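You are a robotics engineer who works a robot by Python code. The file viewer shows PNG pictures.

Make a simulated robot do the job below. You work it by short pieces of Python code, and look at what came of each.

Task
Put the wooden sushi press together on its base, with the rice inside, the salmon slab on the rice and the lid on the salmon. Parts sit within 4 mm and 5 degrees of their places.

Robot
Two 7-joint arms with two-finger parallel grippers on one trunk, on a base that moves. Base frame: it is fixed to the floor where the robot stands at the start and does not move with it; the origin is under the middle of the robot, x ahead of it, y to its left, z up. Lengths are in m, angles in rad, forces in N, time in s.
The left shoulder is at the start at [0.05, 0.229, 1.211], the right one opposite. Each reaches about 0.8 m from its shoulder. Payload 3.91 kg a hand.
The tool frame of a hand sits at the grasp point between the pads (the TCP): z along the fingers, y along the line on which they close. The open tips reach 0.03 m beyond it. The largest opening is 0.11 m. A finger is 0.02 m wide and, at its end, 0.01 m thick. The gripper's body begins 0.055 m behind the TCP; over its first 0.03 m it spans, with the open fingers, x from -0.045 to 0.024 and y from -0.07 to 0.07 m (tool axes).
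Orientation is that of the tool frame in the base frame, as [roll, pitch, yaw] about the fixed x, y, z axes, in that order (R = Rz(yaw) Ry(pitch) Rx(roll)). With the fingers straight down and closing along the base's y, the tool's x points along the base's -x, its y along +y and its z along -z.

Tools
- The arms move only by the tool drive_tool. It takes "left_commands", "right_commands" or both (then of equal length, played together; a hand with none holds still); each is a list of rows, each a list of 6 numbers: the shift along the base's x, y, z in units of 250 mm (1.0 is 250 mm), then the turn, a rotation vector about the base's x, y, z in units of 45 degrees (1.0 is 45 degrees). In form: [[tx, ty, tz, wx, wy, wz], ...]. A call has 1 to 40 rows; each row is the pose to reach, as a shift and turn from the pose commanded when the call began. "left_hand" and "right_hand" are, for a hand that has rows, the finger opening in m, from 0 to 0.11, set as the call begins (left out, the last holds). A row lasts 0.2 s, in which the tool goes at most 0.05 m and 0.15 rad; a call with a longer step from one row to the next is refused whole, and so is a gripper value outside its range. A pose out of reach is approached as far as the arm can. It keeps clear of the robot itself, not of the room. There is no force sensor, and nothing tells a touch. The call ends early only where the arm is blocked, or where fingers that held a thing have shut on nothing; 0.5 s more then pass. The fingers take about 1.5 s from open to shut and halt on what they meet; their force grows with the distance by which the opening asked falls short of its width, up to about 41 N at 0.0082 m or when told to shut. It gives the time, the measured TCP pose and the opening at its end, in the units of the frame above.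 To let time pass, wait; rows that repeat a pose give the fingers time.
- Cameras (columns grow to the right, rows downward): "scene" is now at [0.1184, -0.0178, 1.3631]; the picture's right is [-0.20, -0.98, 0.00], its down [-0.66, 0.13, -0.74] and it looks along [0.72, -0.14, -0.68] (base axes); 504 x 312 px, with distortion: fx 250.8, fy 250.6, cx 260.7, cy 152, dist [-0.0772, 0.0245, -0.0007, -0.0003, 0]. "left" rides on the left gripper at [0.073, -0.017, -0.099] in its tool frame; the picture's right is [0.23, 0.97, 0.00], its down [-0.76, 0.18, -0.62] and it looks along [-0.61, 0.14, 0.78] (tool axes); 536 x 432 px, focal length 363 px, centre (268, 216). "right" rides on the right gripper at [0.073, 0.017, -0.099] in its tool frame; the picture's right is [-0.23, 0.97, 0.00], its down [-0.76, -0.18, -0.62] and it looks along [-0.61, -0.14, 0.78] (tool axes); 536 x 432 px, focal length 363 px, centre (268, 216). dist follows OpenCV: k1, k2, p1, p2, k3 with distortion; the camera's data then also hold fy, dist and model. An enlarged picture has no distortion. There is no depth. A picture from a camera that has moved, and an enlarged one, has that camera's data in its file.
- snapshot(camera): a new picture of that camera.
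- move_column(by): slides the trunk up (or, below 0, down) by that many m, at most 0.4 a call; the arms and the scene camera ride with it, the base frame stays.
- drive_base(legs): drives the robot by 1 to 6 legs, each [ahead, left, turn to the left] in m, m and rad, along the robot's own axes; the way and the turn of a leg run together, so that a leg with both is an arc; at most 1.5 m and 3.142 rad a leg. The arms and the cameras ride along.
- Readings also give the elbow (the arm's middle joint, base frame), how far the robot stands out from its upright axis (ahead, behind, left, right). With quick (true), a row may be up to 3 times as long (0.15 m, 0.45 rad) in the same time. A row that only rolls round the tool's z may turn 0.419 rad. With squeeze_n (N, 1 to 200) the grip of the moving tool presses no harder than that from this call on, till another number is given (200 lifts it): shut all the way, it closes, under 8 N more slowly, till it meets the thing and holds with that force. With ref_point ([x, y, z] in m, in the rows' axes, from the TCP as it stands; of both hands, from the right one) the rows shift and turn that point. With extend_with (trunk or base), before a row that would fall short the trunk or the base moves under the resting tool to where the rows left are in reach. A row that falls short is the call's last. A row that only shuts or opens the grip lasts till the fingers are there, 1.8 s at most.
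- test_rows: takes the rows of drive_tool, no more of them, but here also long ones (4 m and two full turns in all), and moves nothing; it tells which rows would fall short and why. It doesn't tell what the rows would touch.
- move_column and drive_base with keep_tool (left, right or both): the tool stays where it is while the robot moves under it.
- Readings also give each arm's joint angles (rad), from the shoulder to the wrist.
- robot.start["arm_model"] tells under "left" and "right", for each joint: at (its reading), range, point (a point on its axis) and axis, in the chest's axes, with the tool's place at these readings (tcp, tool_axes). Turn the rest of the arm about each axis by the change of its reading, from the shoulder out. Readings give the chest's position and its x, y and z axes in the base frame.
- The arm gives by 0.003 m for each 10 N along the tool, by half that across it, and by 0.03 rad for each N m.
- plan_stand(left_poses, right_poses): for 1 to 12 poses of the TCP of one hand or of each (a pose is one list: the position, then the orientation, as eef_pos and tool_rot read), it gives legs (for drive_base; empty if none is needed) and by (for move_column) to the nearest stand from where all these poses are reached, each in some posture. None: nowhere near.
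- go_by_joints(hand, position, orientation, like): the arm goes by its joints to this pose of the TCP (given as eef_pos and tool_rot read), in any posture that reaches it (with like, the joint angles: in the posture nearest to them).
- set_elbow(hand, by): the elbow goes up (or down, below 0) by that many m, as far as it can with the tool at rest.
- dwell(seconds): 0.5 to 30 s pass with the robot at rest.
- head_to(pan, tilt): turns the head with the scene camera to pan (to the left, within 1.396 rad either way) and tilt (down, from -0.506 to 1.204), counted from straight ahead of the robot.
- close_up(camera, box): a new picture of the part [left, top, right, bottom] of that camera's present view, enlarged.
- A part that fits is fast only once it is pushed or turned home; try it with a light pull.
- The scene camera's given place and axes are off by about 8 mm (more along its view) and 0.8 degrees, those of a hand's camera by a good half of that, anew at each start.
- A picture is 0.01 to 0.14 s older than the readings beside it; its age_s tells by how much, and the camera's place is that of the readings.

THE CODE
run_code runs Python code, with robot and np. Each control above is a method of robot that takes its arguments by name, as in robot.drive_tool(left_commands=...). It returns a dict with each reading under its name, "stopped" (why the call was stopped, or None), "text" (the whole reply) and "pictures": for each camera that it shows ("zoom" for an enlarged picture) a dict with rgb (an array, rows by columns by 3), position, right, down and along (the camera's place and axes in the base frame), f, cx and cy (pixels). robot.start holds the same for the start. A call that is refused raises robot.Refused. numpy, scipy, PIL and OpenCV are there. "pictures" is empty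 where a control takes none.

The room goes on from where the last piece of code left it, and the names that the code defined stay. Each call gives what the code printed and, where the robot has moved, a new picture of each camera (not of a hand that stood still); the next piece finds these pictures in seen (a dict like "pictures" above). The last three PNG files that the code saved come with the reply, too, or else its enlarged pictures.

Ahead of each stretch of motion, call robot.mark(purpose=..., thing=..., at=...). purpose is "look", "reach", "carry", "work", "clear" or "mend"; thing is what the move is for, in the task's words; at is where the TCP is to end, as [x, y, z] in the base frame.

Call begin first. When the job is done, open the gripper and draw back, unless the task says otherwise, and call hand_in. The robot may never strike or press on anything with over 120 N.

Request:
begin()

```text
The code runs in /workdir/runs/start0.
t: 0.0
left_eef_pos: [0.5357, 0.1085, 1.1454]
left_tool_rot: [-3.14, 0.001, -3.141]
left_grip_width: 0.1098
left_joint angles: [1.878, 0.384, -1.665, 1.265, -1.306, 1.677, -2.26]
left_elbow: [0.331, 0.3285, 1.2968]
right_eef_pos: [0.3886, -0.2835, 1.1843]
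right_tool_rot: [3.141, 0.001, -3.141]
right_grip_width: 0.1099
right_joint angles: [-0.356, 2.309, 0.562, 1.934, -0.897, 1.415, -2.492]
right_elbow: [0.1405, -0.4509, 1.4087]
trunk travel left (down, up): [-0.431, 0.072]
robot x, y, heading: [0.0009, 0.0004, 0.001]
stands out: [0.584, 0.295, 0.392, 0.526]
chest position: [0.0002, 0.0003, 1.2114]
chest axes: [[1.0, 0.0, 0.0], [0.0, 1.0, 0.0], [0.0, 0.0, 1.0]]
head pan, tilt: [-0.197, 0.744]
at 0 s; pictures: scene, right, left
```

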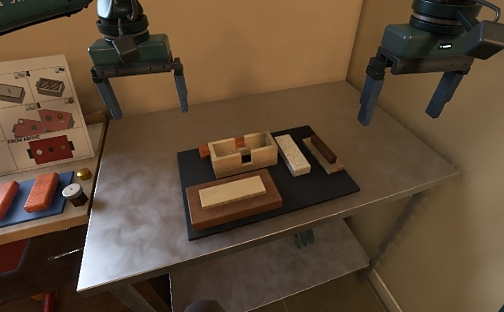

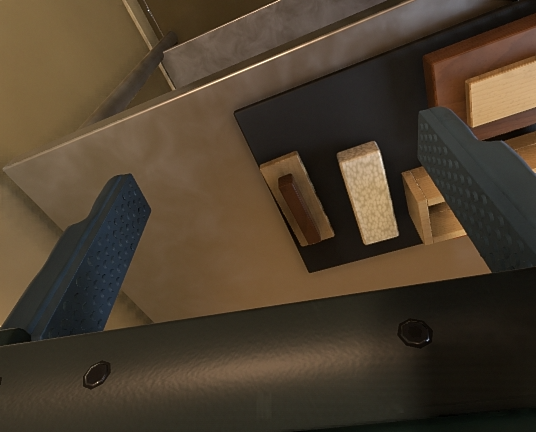

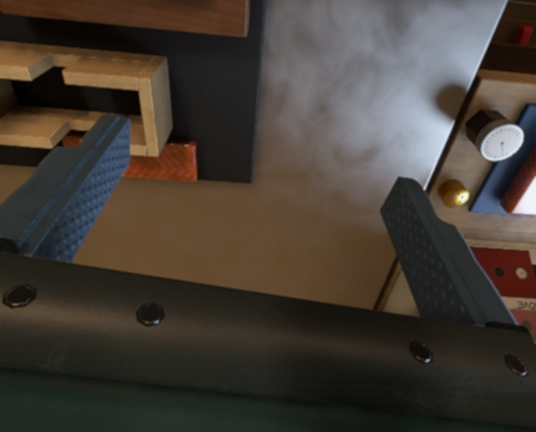

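```python
from PIL import Image
import cv2, json
print(robot.start.keys())
for k,v in robot.start['pictures'].items():
    print(k,{a:b for a,b in v.items() if a!='rgb'})
print(robot.start['arm_model'])
z1=robot.close_up(camera='scene',box=[170,110,370,245])
z2=robot.close_up(camera='scene',box=[0,50,130,230])
for i,z in enumerate([z1,z2]):
    p=z['pictures']['zoom']; print({a:b for a,b in p.items() if a!='rgb'},p['rgb'].shape)
    Image.fromarray(p['rgb']).save(f'z{i}.png')
print(z1['text'])
```

```text
dict_keys(['stopped', 'text', 't', 'left_eef_pos', 'left_tool_rot', 'left_grip_width', 'left_joint angles', 'left_elbow', 'right_eef_pos', 'right_tool_rot', 'right_grip_width', 'right_joint angles', 'right_elbow', 'trunk travel left (down, up)', 'robot x, y, heading', 'stands out', 'chest position', 'chest axes', 'head pan, tilt', 'pictures', 'arm_model'])
scene {'position': array([ 0.1184, -0.0178,  1.3631]), 'right': array([-0.1963, -0.9805,  0.    ]), 'down': array([-0.6631,  0.1327, -0.7367]), 'along': array([ 0.7223, -0.1446, -0.6762]), 'f': 250.8, 'cx': 260.7, 'cy': 152.0, 'fy': 250.6, 'dist': array([-0.0772,  0.0245, -0.0007, -0.0003,  0.    ]), 'model': 'radial', 'age_s': 0.106}
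right {'position': array([ 0.3156, -0.2655,  1.282 ]), 'right': array([ 2.288e-01,  9.734e-01, -2.000e-04]), 'down': array([ 0.7615, -0.179 ,  0.623 ]), 'along': array([ 0.6064, -0.1426, -0.7823]), 'f': 362.7, 'cx': 268.0, 'cy': 216.0, 'age_s': 0.126}
left {'position': array([0.4615, 0.0919, 1.2452]), 'right': array([-0.2268,  0.9739, -0.0018]), 'down': array([0.7608, 0.1783, 0.624 ]), 'along': array([ 0.6081,  0.1402, -0.7813]), 'f': 362.7, 'cx': 268.0, 'cy': 216.0, 'age_s': 0.111}
{'left': {'at': [1.87832, 0.38345, -1.66487, 1.26484, -1.30638, 1.67674, -2.2595], 'range': [[-1.15192, 2.96706], [-0.40143, 2.56563], [-2.56563, 2.56563], [0.03491, 2.51327], [-2.86234, 2.86234], [-2.00713, 2.00713], [-3.00197, 3.00197]], 'point': [[0.05, 0.1646, 0.0], [0.05, 0.229, 0.0], [0.1322, 0.2638, 0.0261], [0.3317, 0.3265, 0.0875], [0.4069, 0.2655, 0.1029], [0.5358, 0.1089, 0.1247], [0.5359, 0.1089, 0.0697]], 'axis': [[0.0, -1.0, 0.0], [-0.3027, 0.0, 0.9531], [-0.8839, -0.3741, -0.2807], [0.2678, 0.0871, -0.9595], [-0.6319, 0.7677, -0.1067], [0.772, 0.6356, 0.0008], [-0.0013, 0.0002, 1.0]], 'slides': [False, False, False, False, False, False, False], 'tcp': [0.536, 0.1089, -0.0653], 'tool_axes': [[-1.0, -0.0001, -0.0013], [-0.0001, 1.0, -0.0002], [0.0013, -0.0002, -1.0]]}, 'right': {'at': [-0.35692, 2.30925, 0.56217, 1.93348, -0.8978, 1.41529, -2.49146], 'range': [[-1.15192, 2.96706], [-0.40143, 2.56563], [-2.56563, 2.56563], [0.03491, 2.51327], [-2.86234, 2.86234], [-2.00713, 2.00713], [-3.00197, 3.00197]], 'point': [[0.05, -0.1646, 0.0], [0.05, -0.229, 0.0], [0.0719, -0.2978, 0.0587], [0.1415, -0.4511, 0.197], [0.228, -0.4049, 0.1945], [0.3885, -0.283, 0.1629], [0.3885, -0.283, 0.1079]], 'axis': [[0.0, -1.0, 0.0], [-0.937, 0.0, 0.3494], [0.2352, -0.7395, 0.6308], [-0.2809, 0.5696,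 0.7725], [0.7865, 0.5979, -0.1548], [-0.6052, 0.7961, 0.0], [0.0001, 0.0, -1.0]], 'slides': [False, False, False, False, False, False, False], 'tcp': [0.3885, -0.283, -0.0271], 'tool_axes': [[-1.0, 0.0001, -0.0001], [0.0001, 1.0, 0.0], [0.0001, 0.0, -1.0]]}}
{'position': array([ 0.1184, -0.0178,  1.3631]), 'right': array([-0.1963, -0.9805,  0.    ]), 'down': array([-0.6631,  0.1327, -0.7367]), 'along': array([ 0.7223, -0.1446, -0.6762]), 'f': 567.5, 'cx': 229.8, 'cy': 96.6, 'age_s': 0.106} (313, 504, 3)
{'position': array([ 0.1184, -0.0178,  1.3631]), 'right': array([-0.1963, -0.9805,  0.    ]), 'down': array([-0.6631,  0.1327, -0.7367]), 'along': array([ 0.7223, -0.1446, -0.6762]), 'f': 409.5, 'cx': 455.1, 'cy': 176.7, 'age_s': 0.106} (313, 504, 3)
2.26 times; it has an f, cx and cy of its own
at 0 s; pictures: z0.png, z1.png
```

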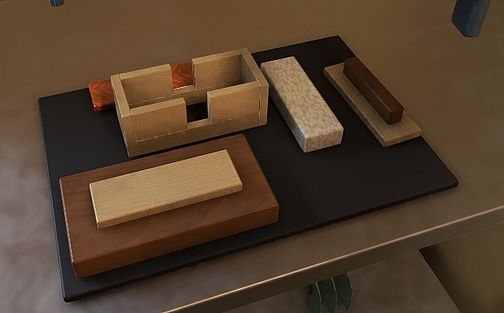

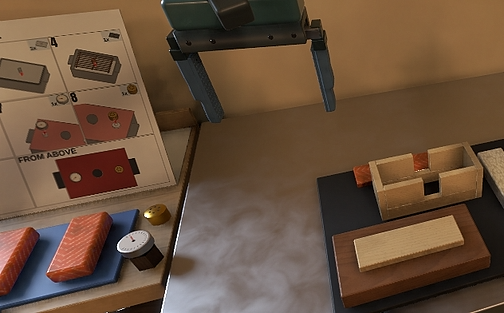

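```python
def zoom(cam,box,name,scale=2):
    z=robot.close_up(camera=cam,box=box)
    p=z['pictures']['zoom']
    im=Image.fromarray(p['rgb']); im=im.resize((im.width*scale,im.height*scale),Image.LANCZOS); im.save(name)
    print(name,{a:b for a,b in p.items() if a!='rgb'},p['rgb'].shape)
    return p
Z={}
Z['frame']=zoom('scene',[195,122,285,182],'a.png')
Z['base']=zoom('scene',[182,165,287,233],'b.png')
Z['sheet']=zoom('scene',[0,52,100,172],'c.png')
```

```text
a.png {'position': array([ 0.1184, -0.0178,  1.3631]), 'right': array([-0.1963, -0.9805,  0.    ]), 'down': array([-0.6631,  0.1327, -0.7367]), 'along': array([ 0.7223, -0.1446, -0.6762]), 'f': 1297.3, 'cx': 359.8, 'cy': 156.0, 'age_s': 0.106} (313, 504, 3)
b.png {'position': array([ 0.1184, -0.0178,  1.3631]), 'right': array([-0.1963, -0.9805,  0.    ]), 'down': array([-0.6631,  0.1327, -0.7367]), 'along': array([ 0.7223, -0.1446, -0.6762]), 'f': 1130.7, 'cx': 372.2, 'cy': -59.0, 'age_s': 0.106} (313, 504, 3)
c.png {'position': array([ 0.1184, -0.0178,  1.3631]), 'right': array([-0.1963, -0.9805,  0.    ]), 'down': array([-0.6631,  0.1327, -0.7367]), 'along': array([ 0.7223, -0.1446, -0.6762]), 'f': 615.0, 'cx': 683.5, 'cy': 260.0, 'age_s': 0.106} (313, 504, 3)
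at 0 s; pictures: a.png, b.png, c.png
```

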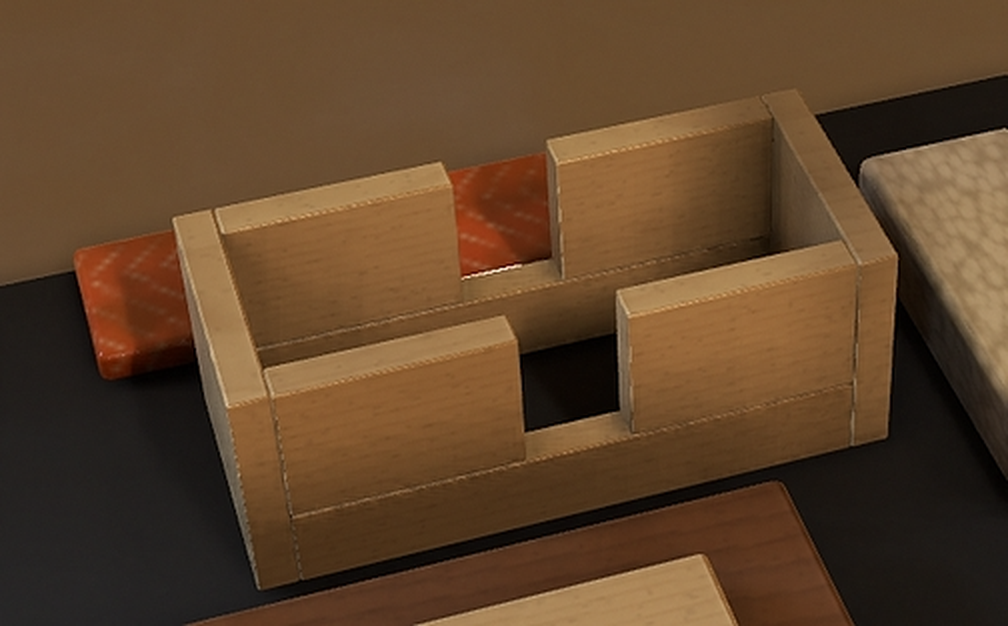

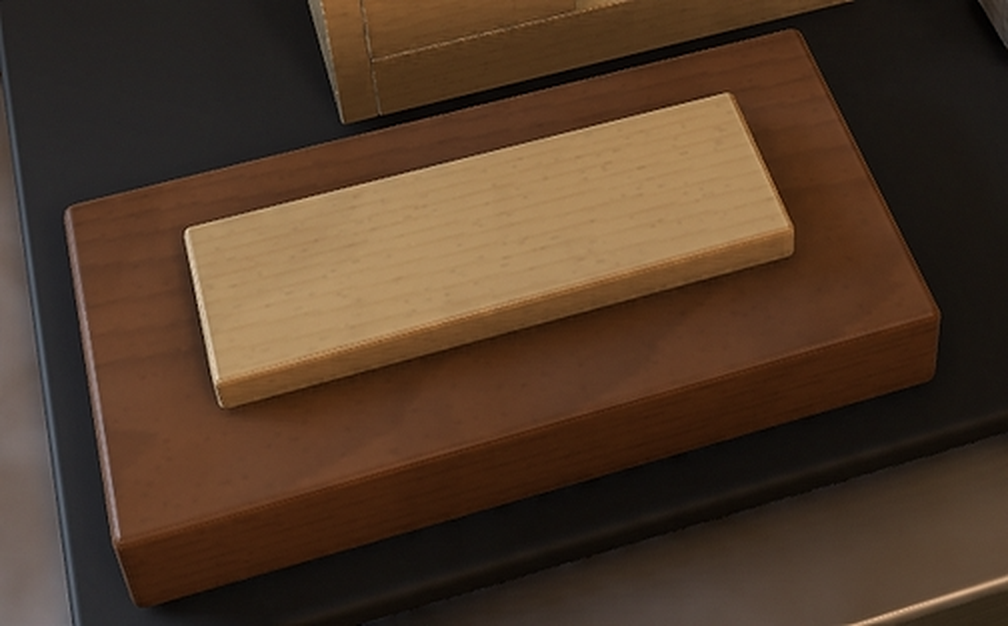

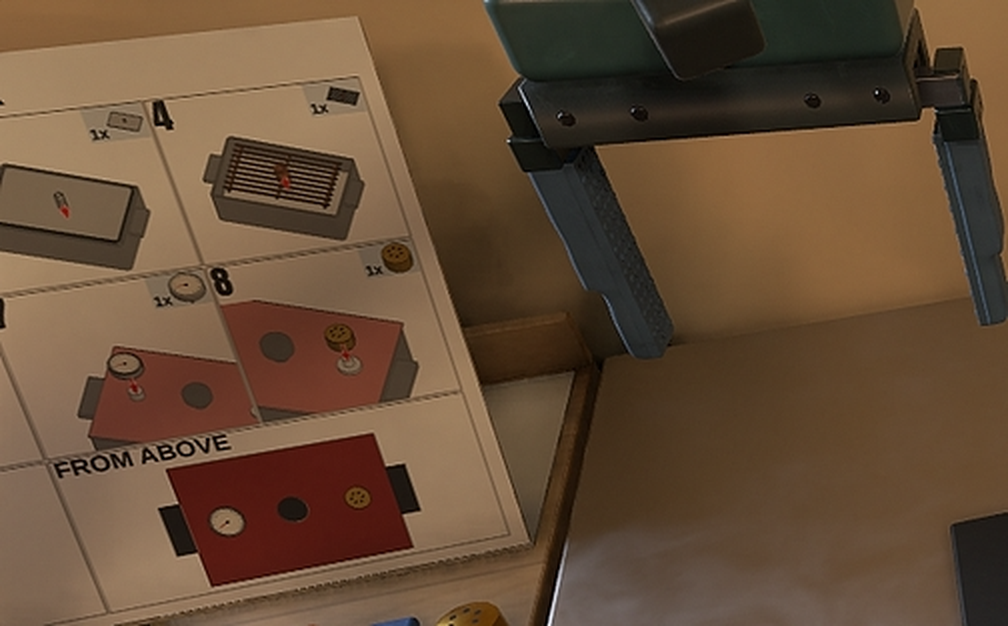

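```python
Z['rl']=zoom('scene',[265,122,355,182],'a.png')
Z['r1']=zoom('right',[240,110,440,280],'b.png')
Z['r2']=zoom('right',[390,10,536,250],'c.png')
```

```text
a.png {'position': array([ 0.1184, -0.0178,  1.3631]), 'right': array([-0.1963, -0.9805,  0.    ]), 'down': array([-0.6631,  0.1327, -0.7367]), 'along': array([ 0.7223, -0.1446, -0.6762]), 'f': 1289.8, 'cx': -4.6, 'cy': 156.0, 'age_s': 0.106} (313, 504, 3)
b.png {'position': array([ 0.3156, -0.2655,  1.282 ]), 'right': array([ 2.288e-01,  9.734e-01, -2.000e-04]), 'down': array([ 0.7615, -0.179 ,  0.623 ]), 'along': array([ 0.6064, -0.1426, -0.7823]), 'f': 921.8, 'cx': 85.0, 'cy': 269.4, 'age_s': 0.126} (432, 536, 3)
c.png {'position': array([ 0.3156, -0.2655,  1.282 ]), 'right': array([ 2.288e-01,  9.734e-01, -2.000e-04]), 'down': array([ 0.7615, -0.179 ,  0.623 ]), 'along': array([ 0.6064, -0.1426, -0.7823]), 'f': 652.9, 'cx': 53.6, 'cy': 370.8, 'age_s': 0.126} (432, 536, 3)
at 0 s; pictures: a.png, b.png, c.png
```

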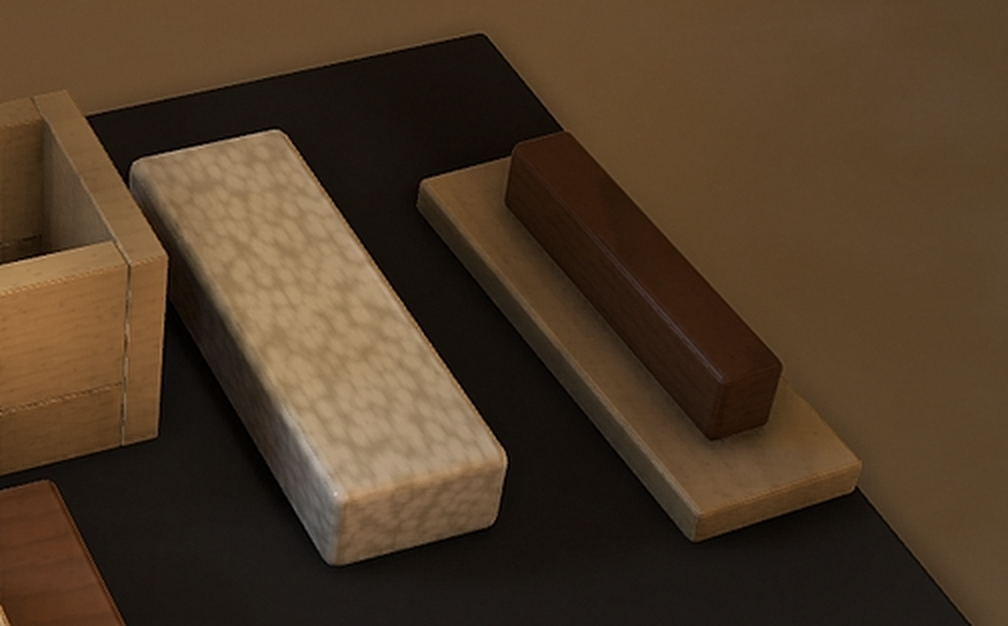

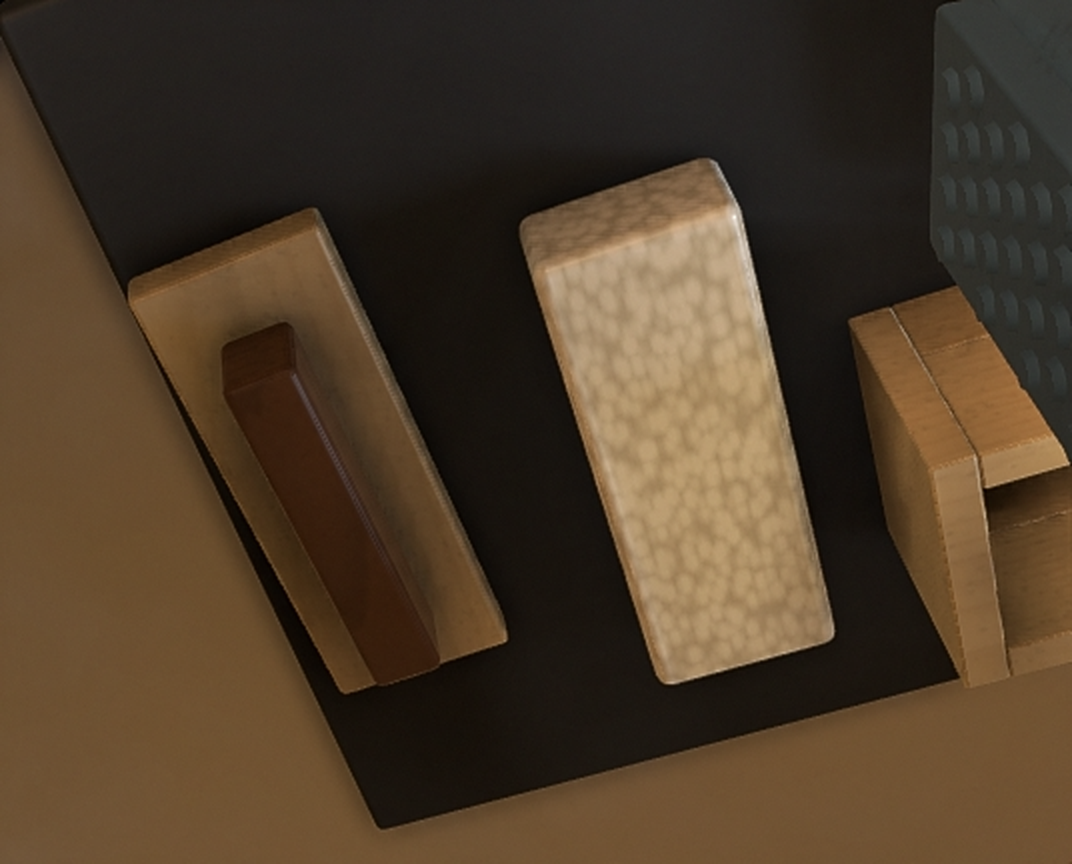

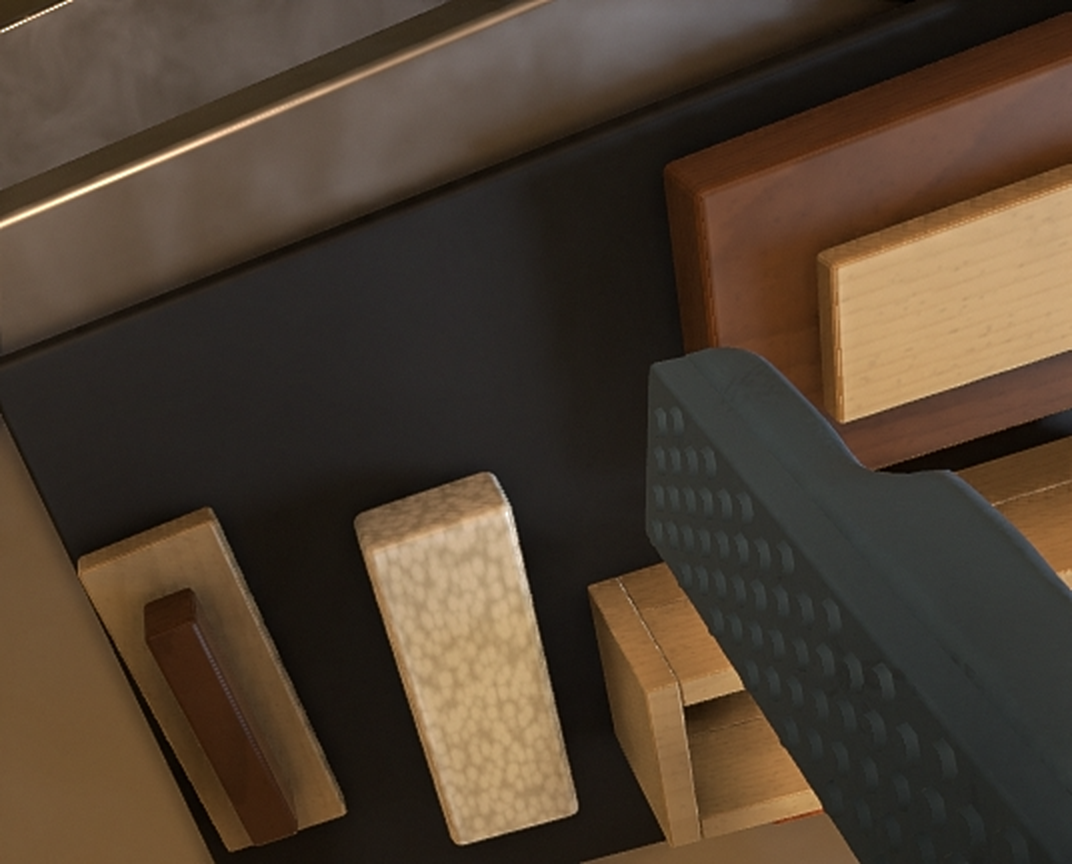

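```python
Z['l1']=zoom('left',[0,0,270,210],'a.png')
Z['l2']=zoom('left',[50,40,210,190],'b.png')
Z['all']=zoom('scene',[170,110,370,245],'c.png')
```

```text
a.png {'position': array([0.4615, 0.0919, 1.2452]), 'right': array([-0.2268,  0.9739, -0.0018]), 'down': array([0.7608, 0.1783, 0.624 ]), 'along': array([ 0.6081,  0.1402, -0.7813]), 'f': 720.1, 'cx': 532.0, 'cy': 428.8, 'age_s': 0.111} (432, 536, 3)
b.png {'position': array([0.4615, 0.0919, 1.2452]), 'right': array([-0.2268,  0.9739, -0.0018]), 'down': array([0.7608, 0.1783, 0.624 ]), 'along': array([ 0.6081,  0.1402, -0.7813]), 'f': 1044.7, 'cx': 665.4, 'cy': 506.9, 'age_s': 0.111} (432, 536, 3)
c.png {'position': array([ 0.1184, -0.0178,  1.3631]), 'right': array([-0.1963, -0.9805,  0.    ]), 'down': array([-0.6631,  0.1327, -0.7367]), 'along': array([ 0.7223, -0.1446, -0.6762]), 'f': 567.5, 'cx': 229.8, 'cy': 96.6, 'age_s': 0.106} (313, 504, 3)
at 0 s; pictures: a.png, b.png, c.png
```

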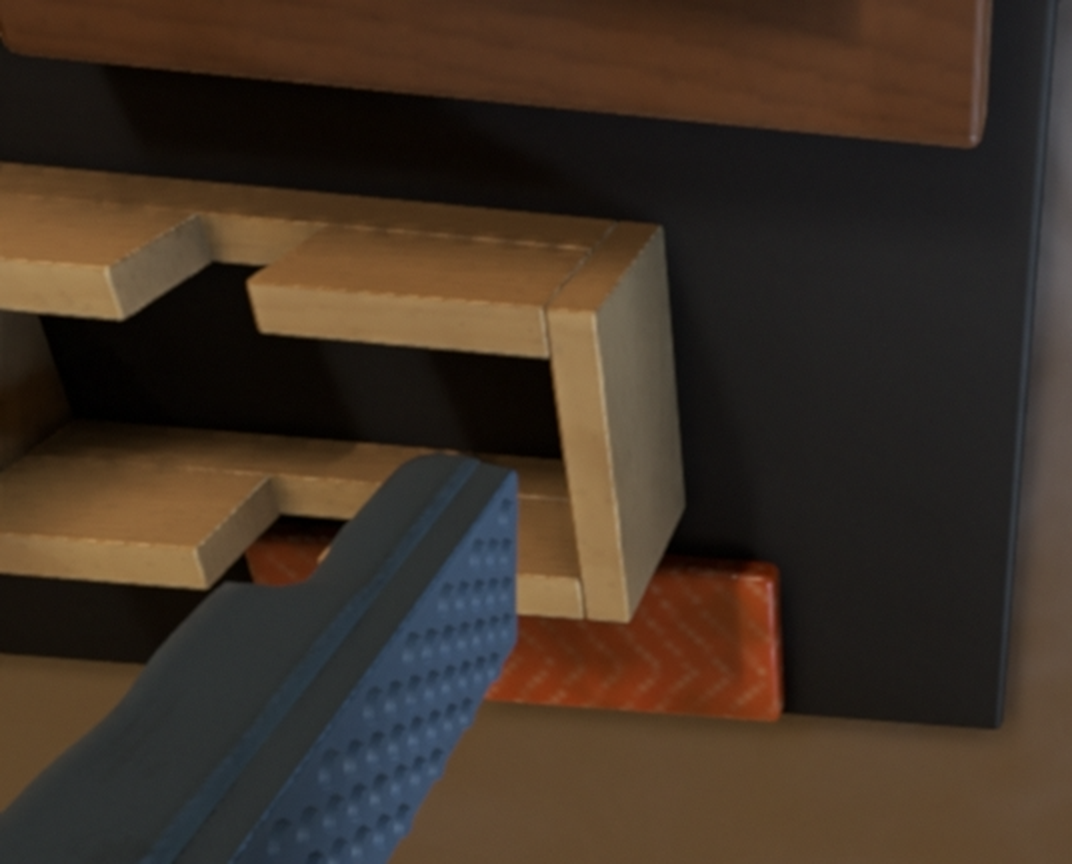

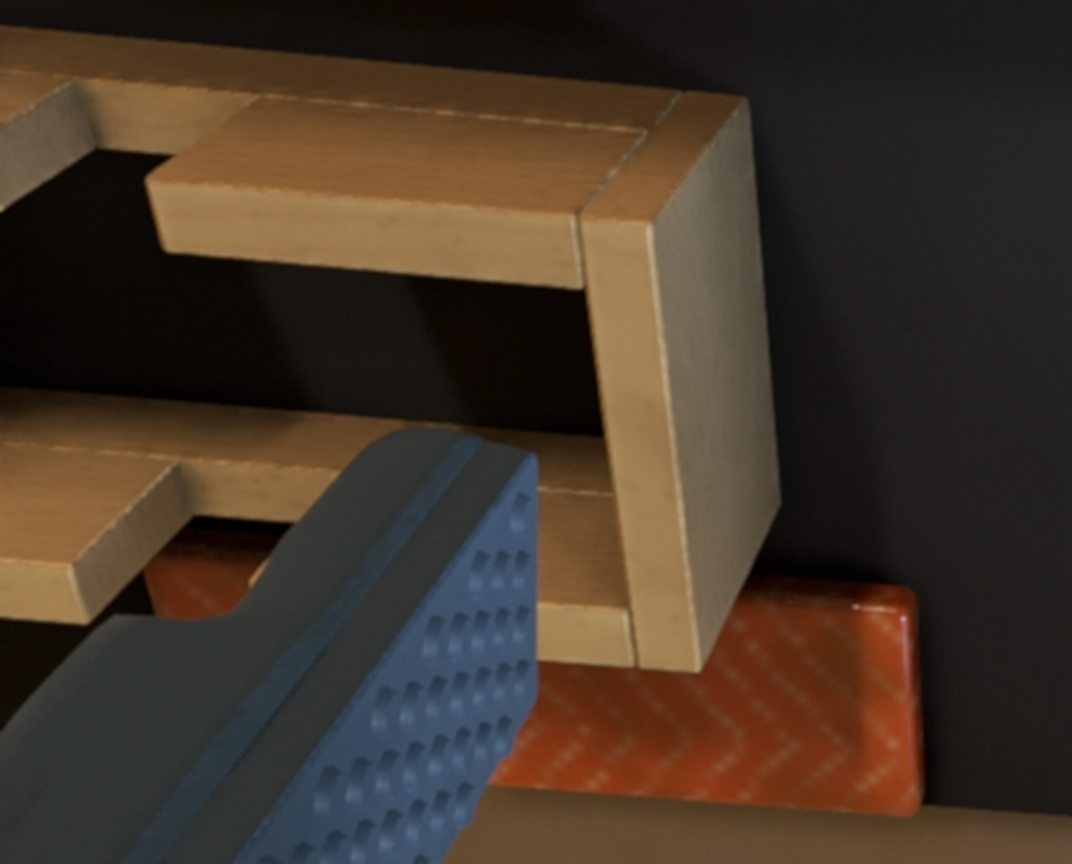

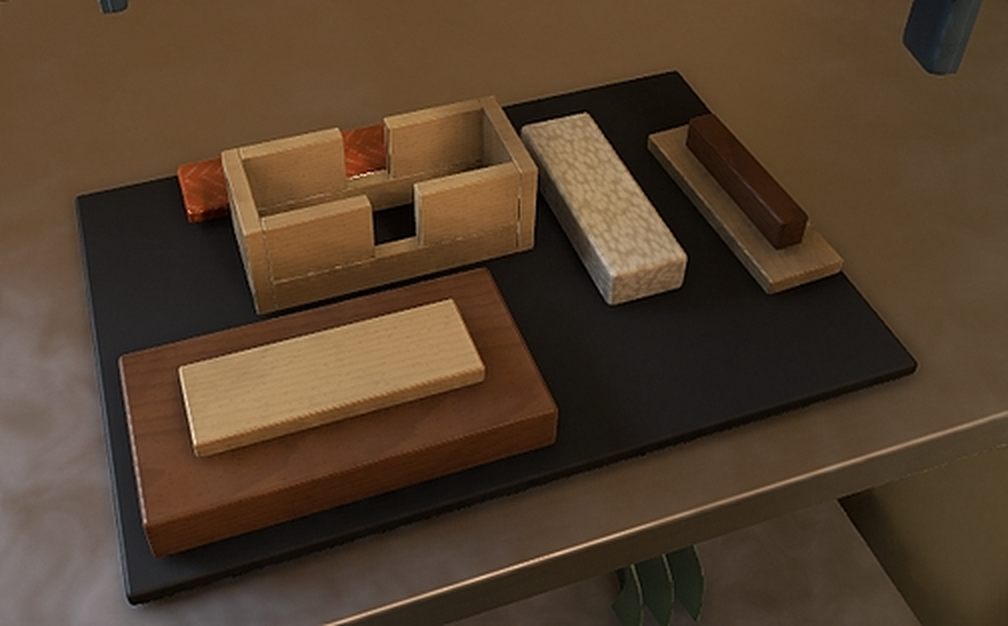

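```python
from scipy.optimize import least_squares
from scipy.spatial.transform import Rotation as Rot
def ray(p,uv,s=2):
    u,v=uv[0]/s,uv[1]/s
    d=p['along']+p['right']*(u-p['cx'])/p['f']+p['down']*(v-p['cy'])/p['f']
    return p['position'],d/np.linalg.norm(d)
def tri(obs):
    A=np.zeros((3,3));b=np.zeros(3)
    rs=[ray(Z[k],uv) for k,uv in obs]
    for o,d in rs:
        M=np.eye(3)-np.outer(d,d);A+=M;b+=M@o
    X=np.linalg.solve(A,b)
    return X,[round(1000*np.linalg.norm(np.cross(X-o,d)),1) for o,d in rs]
def onz(p,uv,z,s=2):
    o,d=ray(p,uv,s);return o+d*(z-o[2])/d[2]
P={'f_nlt':[('frame',(227,405)),('l2',(653,222))],
'f_flt':[('frame',(173,217)),('l2',(700,672))],
'f_nlb':[('frame',(260,590)),('l2',(748,97))],
'f_nrt':[('frame',(897,257)),('r1',(932,467))],
'f_frt':[('frame',(797,89)),('r1',(966,687))],
'f_nrb':[('frame',(887,437)),('r1',(849,320))],
'm_fr':[('rl',(486,33)),('r1',(381,828))],
'm_fl':[('all',(76,197)),('l1',(1001,727))],
'b_flt':[('base',(66,208)),('l1',(980,147))],
'b_nrt':[('base',(940,313)),('r2',(703,196))],
'p_nrt':[('base',(793,224)),('r2',(835,266))],
'p_frt':[('base',(733,92)),('r2',(843,423))],
'r_nlt':[('rl',(338,502)),('r1',(738,203))],
'r_nrt':[('rl',(508,458)),('r1',(540,272))],
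'r_flt':[('rl',(131,160)),('r1',(836,640))],
'r_frt':[('rl',(282,127)),('r1',(664,688))],
'l_nlt':[('rl',(697,515)),('r1',(318,222))],
'l_nrt':[('rl',(861,462)),('r1',(133,305))],
'l_flt':[('rl',(420,181)),('r1',(506,643))],
'h_nlt':[('rl',(722,383)),('r1',(295,370))],
'h_nrt':[('rl',(783,366)),('r1',(226,397))],
'h_flt':[('rl',(513,144)),('r1',(438,668))],
'h_frt':[('rl',(567,131)),('r1',(379,688))],
}
np.set_printoptions(precision=4,suppress=True,linewidth=150)
for k,o in P.items(): print(k,*tri(o))
```

```text
f_nlt [0.5903 0.0121 0.9123] [np.float64(0.2), np.float64(0.2)]
f_flt [0.6731 0.022  0.9063] [np.float64(0.4), np.float64(0.4)]
f_nlb [0.59  0.012 0.844] [np.float64(0.1), np.float64(0.1)]
f_nrt [ 0.593  -0.1553  0.9383] [np.float64(6.9), np.float64(6.9)]
f_frt [ 0.6637 -0.1458  0.9399] [np.float64(7.1), np.float64(7.1)]
f_nrb [ 0.5946 -0.1556  0.8726] [np.float64(7.0), np.float64(7.0)]
m_fr [ 0.7474 -0.3019  0.8776] [np.float64(8.6), np.float64(8.6)]
m_fl [0.7331 0.1304 0.8318] [np.float64(1.8), np.float64(1.8)]
b_flt [0.5457 0.0889 0.8748] [np.float64(1.5), np.float64(1.5)]
b_nrt [ 0.4533 -0.1315  0.9004] [np.float64(6.3), np.float64(6.3)]
p_nrt [ 0.4768 -0.0993  0.9141] [np.float64(5.3), np.float64(5.3)]
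p_frt [ 0.5245 -0.0929  0.9151] [np.float64(6.3), np.float64(6.3)]
r_nlt [ 0.54   -0.187   0.8965] [np.float64(6.7), np.float64(6.7)]
r_nrt [ 0.5475 -0.2339  0.8959] [np.float64(7.4), np.float64(7.4)]
r_flt [ 0.6764 -0.1676  0.9023] [np.float64(7.5), np.float64(7.5)]
r_frt [ 0.6838 -0.2143  0.9017] [np.float64(7.9), np.float64(7.9)]
l_nlt [ 0.5346 -0.2836  0.876 ] [np.float64(6.3), np.float64(6.3)]
l_nrt [ 0.5471 -0.3344  0.8741] [np.float64(7.6), np.float64(7.6)]
l_flt [ 0.6744 -0.2547  0.8826] [np.float64(8.2), np.float64(8.2)]
h_nlt [ 0.5589 -0.2957  0.8997] [np.float64(7.4), np.float64(7.4)]
h_nrt [ 0.5626 -0.314   0.8994] [np.float64(7.9), np.float64(7.9)]
h_flt [ 0.6583 -0.2746  0.9057] [np.float64(7.9), np.float64(7.9)]
h_frt [ 0.6609 -0.2915  0.9063] [np.float64(8.3), np.float64(8.3)]
at 0 s; pictures: none, as the robot has not moved
```

```python
def proj(p,X,s=2):
    X=np.atleast_2d(X)-p['position']
    z=X@p['along']
    return np.c_[p['cx']+p['f']*(X@p['right'])/z,p['cy']+p['f']*(X@p['down'])/z]*s
S=robot.start
def toolT(r,h): return np.array(r[h+'_eef_pos']),Rot.from_euler('xyz',r[h+'_tool_rot']).as_matrix()
Z['sl']=zoom('scene',[95,70,200,130],'a.png')
Z['sr']=zoom('scene',[350,75,460,135],'b.png')
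Z['rf']=zoom('right',[60,150,200,260],'c.png')
for h,ks in (('left',['sl','l2']),('right',['sr','r2','rf'])):
    t,R=toolT(S,h)
    pts=np.array([[sx*0.01,sy*0.055,0.03] for sy in(1,-1) for sx in (1,-1)])
    for k in ks: print(h,k,proj(Z[k],t+pts@R.T).round(0).tolist())
```

```text
a.png {'position': array([ 0.1184, -0.0178,  1.3631]), 'right': array([-0.1963, -0.9805,  0.    ]), 'down': array([-0.6631,  0.1327, -0.7367]), 'along': array([ 0.7223, -0.1446, -0.6762]), 'f': 1139.8, 'cx': 780.9, 'cy': 399.7, 'age_s': 0.106} (313, 504, 3)
b.png {'position': array([ 0.1184, -0.0178,  1.3631]), 'right': array([-0.1963, -0.9805,  0.    ]), 'down': array([-0.6631,  0.1327, -0.7367]), 'along': array([ 0.7223, -0.1446, -0.6762]), 'f': 1064.5, 'cx': -383.1, 'cy': 363.9, 'age_s': 0.106} (313, 504, 3)
c.png {'position': array([ 0.3156, -0.2655,  1.282 ]), 'right': array([ 0.2288,  0.9734, -0.0002]), 'down': array([ 0.7615, -0.179 ,  0.623 ]), 'along': array([ 0.6064, -0.1426, -0.7823]), 'f': 1388.8, 'cx': 796.3, 'cy': 258.1, 'age_s': 0.126} (432, 536, 3)
left sl [[213.0, 467.0], [237.0, 411.0], [805.0, 404.0], [809.0, 352.0]]
left l2 [[2099.0, 744.0], [1984.0, 960.0], [529.0, 412.0], [531.0, 678.0]]
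right sr [[154.0, 451.0], [97.0, 386.0], [727.0, 380.0], [650.0, 321.0]]
right r2 [[603.0, 366.0], [603.0, 535.0], [-390.0, 579.0], [-315.0, 715.0]]
right rf [[2648.0, -283.0], [2648.0, 76.0], [535.0, 170.0], [694.0, 460.0]]
at 0 s; pictures: a.png, b.png, c.png
```

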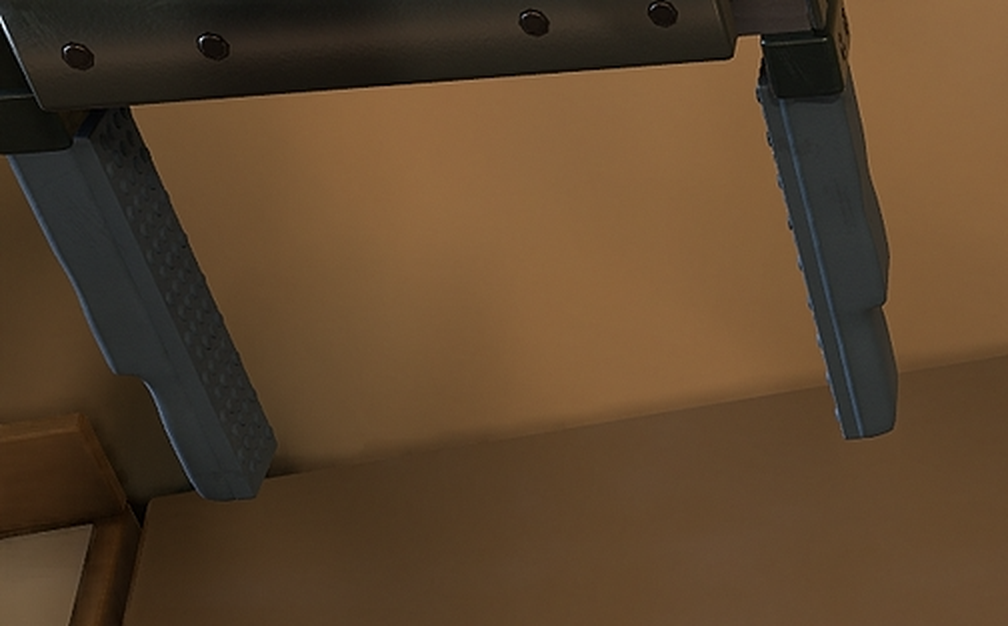

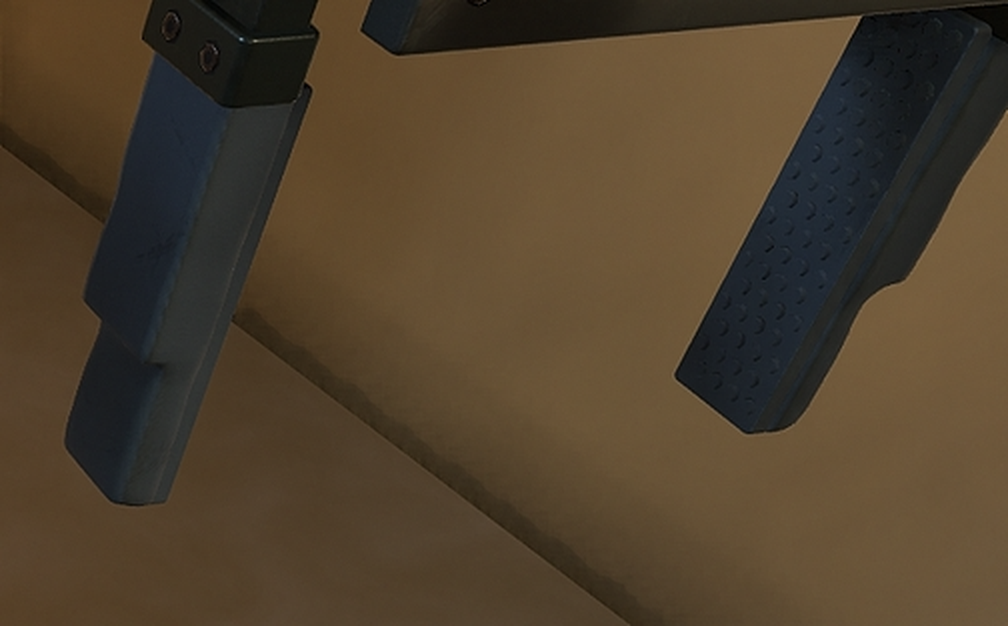

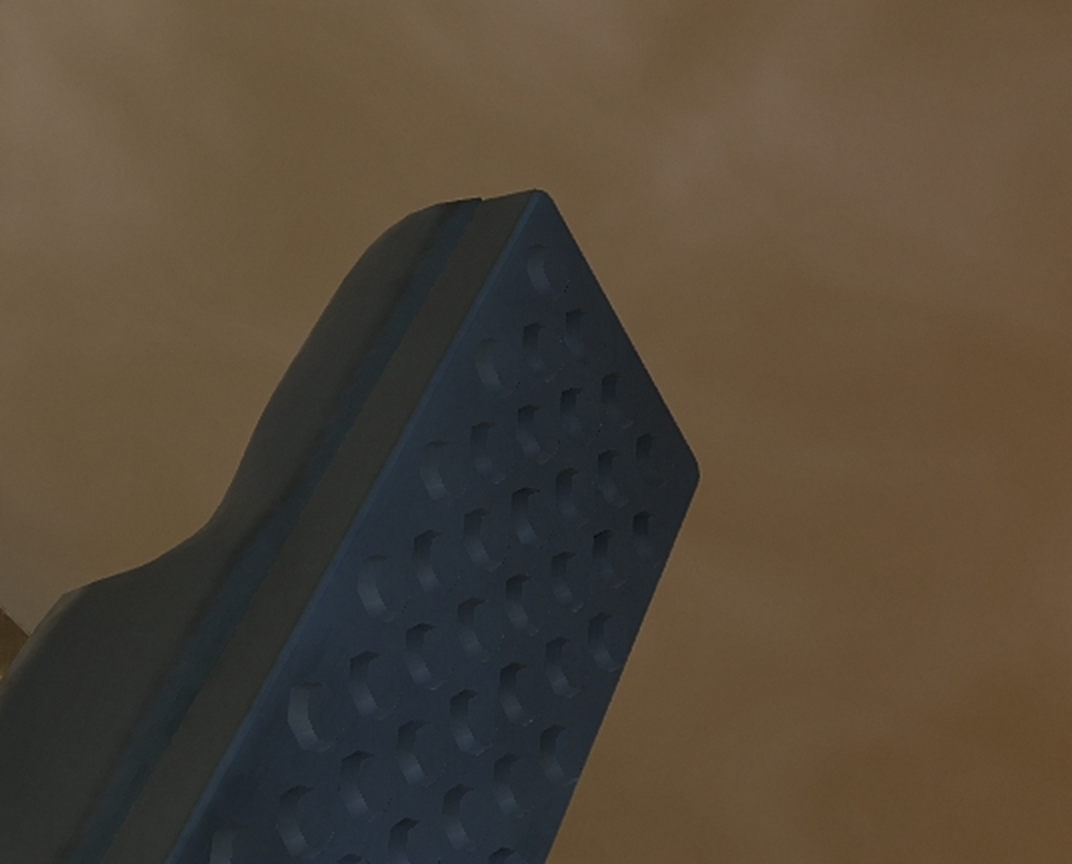

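```python
Z['l0']=S['pictures']['left']
CAM={'frame':'scene','base':'scene','rl':'scene','all':'scene','sl':'scene','sr':'scene','r1':'right','r2':'right','rf':'right','l1':'left','l2':'left','l0':'left'}
par={}  # name: (init, prior sigma)
def add(n,v,s): par[n]=(v,s)
for c,(st,sr) in {'scene':(0.006,0.010),'left':(0.003,0.006),'right':(0.003,0.006)}.items():
    for i in range(3): add(f'{c}_t{i}',0,st*(1.5 if i==2 else 1)); add(f'{c}_r{i}',0,sr)
add('zm',0.86,1)
for o,(x,y,A,B,H) in {'f':(0.63,-0.07,0.08,0.17,0.065),'b':(0.49,-0.02,0.11,0.22,0.03),'r':(0.61,-0.2,0.14,0.05,0.03),'l':(0.61,-0.3,0.14,0.05,0.012),'s':(0.72,0,0.05,0.14,0.012),'m':(0.58,-0.1,0.33,0.45,0.0)}.items():
    add(o+'x',x,1);add(o+'y',y,1);add(o+'w',0,1);add(o+'A',A,.1);add(o+'B',B,.1);add(o+'H',H,.1)
for n,v in dict(ft=0.012,fn=0.03,fz=0.025,pA=0.05,pB=0.145,pH=0.012,hA=0.1,hB=0.02,hH=0.025).items(): add(n,v,.1)
add('tipz',0.03,0.0007);add('tipx',0.01,0.0005);add('tipy',0.0,0.0004)
def cam(q,k):
    p=Z[k];c=CAM[k]
    R=np.c_[p['right'],p['down'],p['along']]
    U,_,Vt=np.linalg.svd(R);R=U@Vt
    pos=p['position']+R@np.array([q[f'{c}_t{i}'] for i in range(3)])
    R=R@Rot.from_rotvec([q[f'{c}_r{i}'] for i in range(3)]).as_matrix()
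    return dict(position=pos,right=R[:,0],down=R[:,1],along=R[:,2],f=p['f'],cx=p['cx'],cy=p['cy'])
def W(q,o,a,b,z):
    c,s=np.cos(q[o+'w']),np.sin(q[o+'w'])
    return np.array([q[o+'x']+c*a-s*b,q[o+'y']+s*a+c*b,q['zm']+z])
def C(o,sa,sb,top): return lambda q:W(q,o,sa*q[o+'A']/2,sb*q[o+'B']/2,q[o+'H']*top)
def C2(o,o2,sa,sb,top): return lambda q:W(q,o,sa*q[o2+'A']/2,sb*q[o2+'B']/2,q[o+'H']+q[o2+'H']*top)
def N(sa,inner,sb,top): return lambda q:W(q,'f',sa*(q['fA']/2-inner*q['ft']),sb*q['fn']/2,q['fH'] if top else q['fz'])
def SE(sa,inner,sb): return lambda q:W(q,'f',sa*(q['fA']/2-inner*q['ft']),sb*(q['fB']/2-q['ft']),q['fH'])
def TIP(r,h,sx,sy):
    t,R=toolT(r,h);w=r[h+'_grip_width']
    return lambda q:t+R@np.array([sx*q['tipx'],sy*(w/2+q['tipy']),q['tipz']])
OB=[]
def ob(fn,*l,s=3):
    for k,uv in l: OB.append((fn,k,np.array(uv,float),s))
sg={'n':-1,'f':1,'l':1,'r':-1}
for k,o in P.items():
    n,c=k.split('_')
    if n=='m': fn=C('m',sg[c[0]],sg[c[1]],0)
    elif n=='p': fn=C2('b','p',sg[c[0]],sg[c[1]],1)
    elif n=='h': fn=C2('l','h',sg[c[0]],sg[c[1]],1)
    else: fn=C(n,sg[c[0]],sg[c[1]],c[2]=='t')
    ob(fn,*o,s=2 if n=='f' else 4)
ob(N(-1,0,1,1),('frame',(516,339)),('l2',(146,178)),s=2);ob(N(-1,0,1,0),('frame',(526,460)),('l2',(263,96)),s=2)
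ob(N(-1,0,-1,1),('frame',(630,316)),('l1',(108,267)),s=2);ob(N(-1,0,-1,0),('frame',(634,433)),('l2',(75,81)),s=2)
ob(N(-1,1,1,1),('frame',(506,315)),('l2',(163,252)),s=2);ob(N(-1,1,-1,1),('frame',(617,291)),('l1',(122,320)),s=2)
ob(N(1,0,1,1),('frame',(442,162)),s=2);ob(N(1,0,-1,1),('frame',(547,140)),('l2',(86,624)),s=2)
ob(N(1,1,1,1),('frame',(451,184)),s=2);ob(N(1,1,-1,1),('frame',(556,162)),('l2',(73,565)),s=2)
ob(SE(-1,0,1),('frame',(267,397)),('l2',(579,215)));ob(SE(-1,0,-1),('frame',(859,264)),('r1',(977,455)))
ob(SE(1,0,1),('frame',(214,209)),('l2',(636,668)));ob(SE(1,0,-1),('frame',(763,96)),('r1',(1009,677)))
ob(C('b',-1,1,1),('base',(116,545)),s=4);ob(C('b',-1,1,0),('base',(137,610)),s=4);ob(C('b',-1,-1,0),('base',(936,380)),('r2',(664,163)),s=4);ob(C('b',1,-1,1),('base',(799,27)),s=4)
ob(C2('b','p',-1,1,1),('base',(217,381)));ob(C2('b','p',1,1,1),('base',(184,227)));ob(C2('b','p',-1,1,0),('base',(222,410)));ob(C2('b','p',-1,-1,0),('base',(794,254)),('r2',(817,253)))
ob(C('r',-1,1,0),('rl',(333,569)),('r1',(714,154)),s=5);ob(C('r',-1,-1,0),('rl',(497,526)),('r1',(517,220)),s=5)
ob(C('l',-1,1,0),('rl',(693,543)),('r1',(316,206)),s=4);ob(C('l',-1,-1,0),('rl',(855,491)),('r1',(128,283)),s=4);ob(C('l',1,-1,1),('r1',(343,696)),s=4)
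ob(C2('l','h',-1,1,0),('rl',(710,441)),('r1',(291,321)),s=4);ob(C2('l','h',-1,-1,0),('rl',(768,424)),('r1',(221,346)),s=4)
ob(C('m',-1,1,0),('all',(129,597)),s=4);ob(C('m',-1,-1,0),('all',(917,364)),s=4)
ob(C('s',1,1,1),('frame',(73,249)),('l2',(922,817)),s=5);ob(C('s',-1,1,1),('frame',(98,357)),('l2',(912,603)),s=5);ob(C('s',-1,1,0),('frame',(103,382)),('l2',(917,587)),s=5)
ob(C('s',-1,-1,1),('l2',(140,555)),s=8)
def solve(extra=None,q0=None):
    names=list(par); x0=np.array([par[n][0] for n in names]); sig=np.array([par[n][1] for n in names])
    def res(x):
        q=dict(zip(names,x)); cs={k:cam(q,k) for k in set(o[1] for o in OB)}
        r=[(proj(cs[k],fn(q))[0]-uv)/s for fn,k,uv,s in OB]
        if extra: r.append(extra(q))
        return np.concatenate(r+[(x-x0)/sig])
    xi=np.array([q0.get(n,par[n][0]) for n in names]) if q0 else x0
    so=least_squares(res,xi,x_scale=np.minimum(sig,0.01),loss='soft_l1',f_scale=2)
    cov=np.linalg.inv(so.jac.T@so.jac)
    return dict(zip(names,so.x)),dict(zip(names,np.sqrt(np.diag(cov)))),so
ob(TIP(S,'left',1,1),('sl',(255,499)),('l0',(800,353)),s=3);ob(TIP(S,'left',-1,1),('sl',(278,446)),('l0',(762,423)),s=3);ob(TIP(S,'left',1,-1),('sl',(843,439)),('l2',(537,453)),s=3);ob(TIP(S,'left',-1,-1),('l2',(538,706)),s=5)
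ob(TIP(S,'right',1,1),('sr',(165,504)),('r2',(652,364)));ob(TIP(S,'right',-1,1),('r2',(647,535)))
ob(TIP(S,'right',1,-1),('sr',(750,435)),('rf',(542,186)));ob(TIP(S,'right',-1,-1),('sr',(674,377)),('rf',(702,474)))
q,sd,so=solve()
print('rms',np.sqrt(np.mean(so.fun**2)))
print('; '.join(f'{n} {q[n]*1000:.1f}±{sd[n]*1000:.1f}' for n in q))
for i,(fn,k,uv,s) in enumerate(OB):
    r=so.fun[2*i:2*i+2]
    if np.abs(r).max()>1.8: print(k,uv,r*s)
```

```text
rms 0.43879591264393114
scene_t0 0.6±1.4; scene_r0 9.7±2.6; scene_t1 -3.6±1.2; scene_r1 -11.0±2.4; scene_t2 -3.2±0.7; scene_r2 -9.6±1.0; left_t0 -0.2±0.5; left_r0 -0.4±2.9; left_t1 -2.1±0.7; left_r1 1.1±2.5; left_t2 -2.9±1.0; left_r2 -2.9±2.2; right_t0 -2.8±0.4; right_r0 -1.9±2.4; right_t1 -1.2±0.6; right_r1 2.1±2.4; right_t2 3.9±0.9; right_r2 0.7±1.5; zm 870.4±1.7; fx 628.3±1.2; fy -63.7±0.4; fw 142.7±2.3; fA 74.7±0.3; fB 172.6±0.5; fH 64.9±0.5; bx 497.6±1.0; by -21.6±0.4; bw 143.7±3.4; bA 107.9±0.9; bB 208.0±0.9; bH 29.5±1.0; rx 623.0±1.5; ry -200.1±0.7; rw 144.5±5.0; rA 145.6±1.2; rB 48.0±0.7; rH 25.8±1.0; lx 617.8±1.5; ly -293.5±0.9; lw 197.1±4.5; lA 148.9±1.2; lB 51.0±0.7; lH 10.7±0.9; sx 699.6±2.2; sy -14.0±1.0; sw 155.8±11.0; sA 48.9±1.5; sB 146.7±1.8; sH 9.0±1.7; mx 589.1±1.6; my -108.8±0.9; mw 143.4±3.8; mA 295.8±2.0; mB 435.4±2.0; mH -0.0±100.0; ft 10.4±0.2; fn 28.8±0.2; fz 23.8±0.6; pA 49.8±0.8; pB 148.7±0.7; pH 12.2±0.9; hA 107.0±1.0; hB 18.3±0.7; hH 23.1±0.8; tipz 29.9±0.7; tipx 9.8±0.1; tipy 0.7±0.2
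l2 [ 73. 565.] [-3.6439  1.2283]
at 0 s; pictures: none, as the robot has not moved
```

```python
p=S['pictures']['scene'];Z['s0']=p;CAM['s0']='scene'
def und(uv):
    K=np.array([[p['f'],0,p['cx']],[0,p['fy'],p['cy']],[0,0,1]])
    n=cv2.undistortPoints(np.array([[uv]],float),K,p['dist'])[0,0]
    return (n[0]*p['f']+p['cx'],n[1]*p['f']+p['cy'])
c0=cam(q,'s0')
for n,uv in dict(tnl=(77,290),tnr=(459,173),tfl=(110,120),tfr=(347,81),side_nr=(88,216),side_nl=(0,236),sheet_br=(95,157),sheet_bl=(0,177)).items(): print(n,onz(c0,und(uv),0.864,1))
def pose(x,y,z,w): return [x,y,z,np.pi,0,(w+np.pi+np.pi)%(2*np.pi)-np.pi]
h=np.pi/2
Rp=[pose(0.628,-0.04,0.925,0.143-h),pose(0.628,-0.04,1.02,0.143-h),pose(0.498,0.0,0.95,0.143-h),pose(0.498,-0.02,1.04,0.143-h),pose(0.623,-0.2,0.91,0.144),pose(0.70,-0.014,0.902,0.15-h),pose(0.68,-0.014,1.02,0.15-h),pose(0.618,-0.294,0.915,0.197)]
r=robot.plan_stand(right_poses=Rp);print(r['text'])
Lp=[pose(0.628,-0.04,0.925,0.143+h),pose(0.498,0.0,0.95,0.143+h),pose(0.70,-0.014,0.902,0.15+h),pose(0.68,-0.014,1.02,0.15+h)]
r=robot.plan_stand(right_poses=[Rp[2],Rp[3],Rp[4],Rp[7]],left_poses=Lp);print(r['text'])
_=zoom('scene',[60,190,330,312],'a.png')
_=zoom('scene',[0,130,200,312],'b.png')
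```

```text
tnl [0.3423 0.2995 0.864 ]
tnr [ 0.4769 -0.6607  0.864 ]
tfl [0.9374 0.3832 0.864 ]
tfr [ 1.0656 -0.5864  0.864 ]
side_nr [0.5176 0.3306 0.864 ]
side_nl [0.4941 0.518  0.864 ]
sheet_br [0.7376 0.3771 0.864 ]
sheet_bl [0.6984 0.6294 0.864 ]
legs: [[0.075, 0.075, 0.0], [0.0, 0.0, 0.524]]
by: 0.0
legs: [[0.075, 0.0, 0.0], [0.0, 0.0, -0.262]]
by: -0.2
a.png {'position': array([ 0.1184, -0.0178,  1.3631]), 'right': array([-0.1963, -0.9805,  0.    ]), 'down': array([-0.6631,  0.1327, -0.7367]), 'along': array([ 0.7223, -0.1446, -0.6762]), 'f': 444.0, 'cx': 376.8, 'cy': 6.4, 'age_s': 0.106} (313, 504, 3)
b.png {'position': array([ 0.1184, -0.0178,  1.3631]), 'right': array([-0.1963, -0.9805,  0.    ]), 'down': array([-0.6631,  0.1327, -0.7367]), 'along': array([ 0.7223, -0.1446, -0.6762]), 'f': 404.3, 'cx': 449.4, 'cy': 37.1, 'age_s': 0.106} (313, 504, 3)
at 0 s; pictures: scene, a.png, b.png
```

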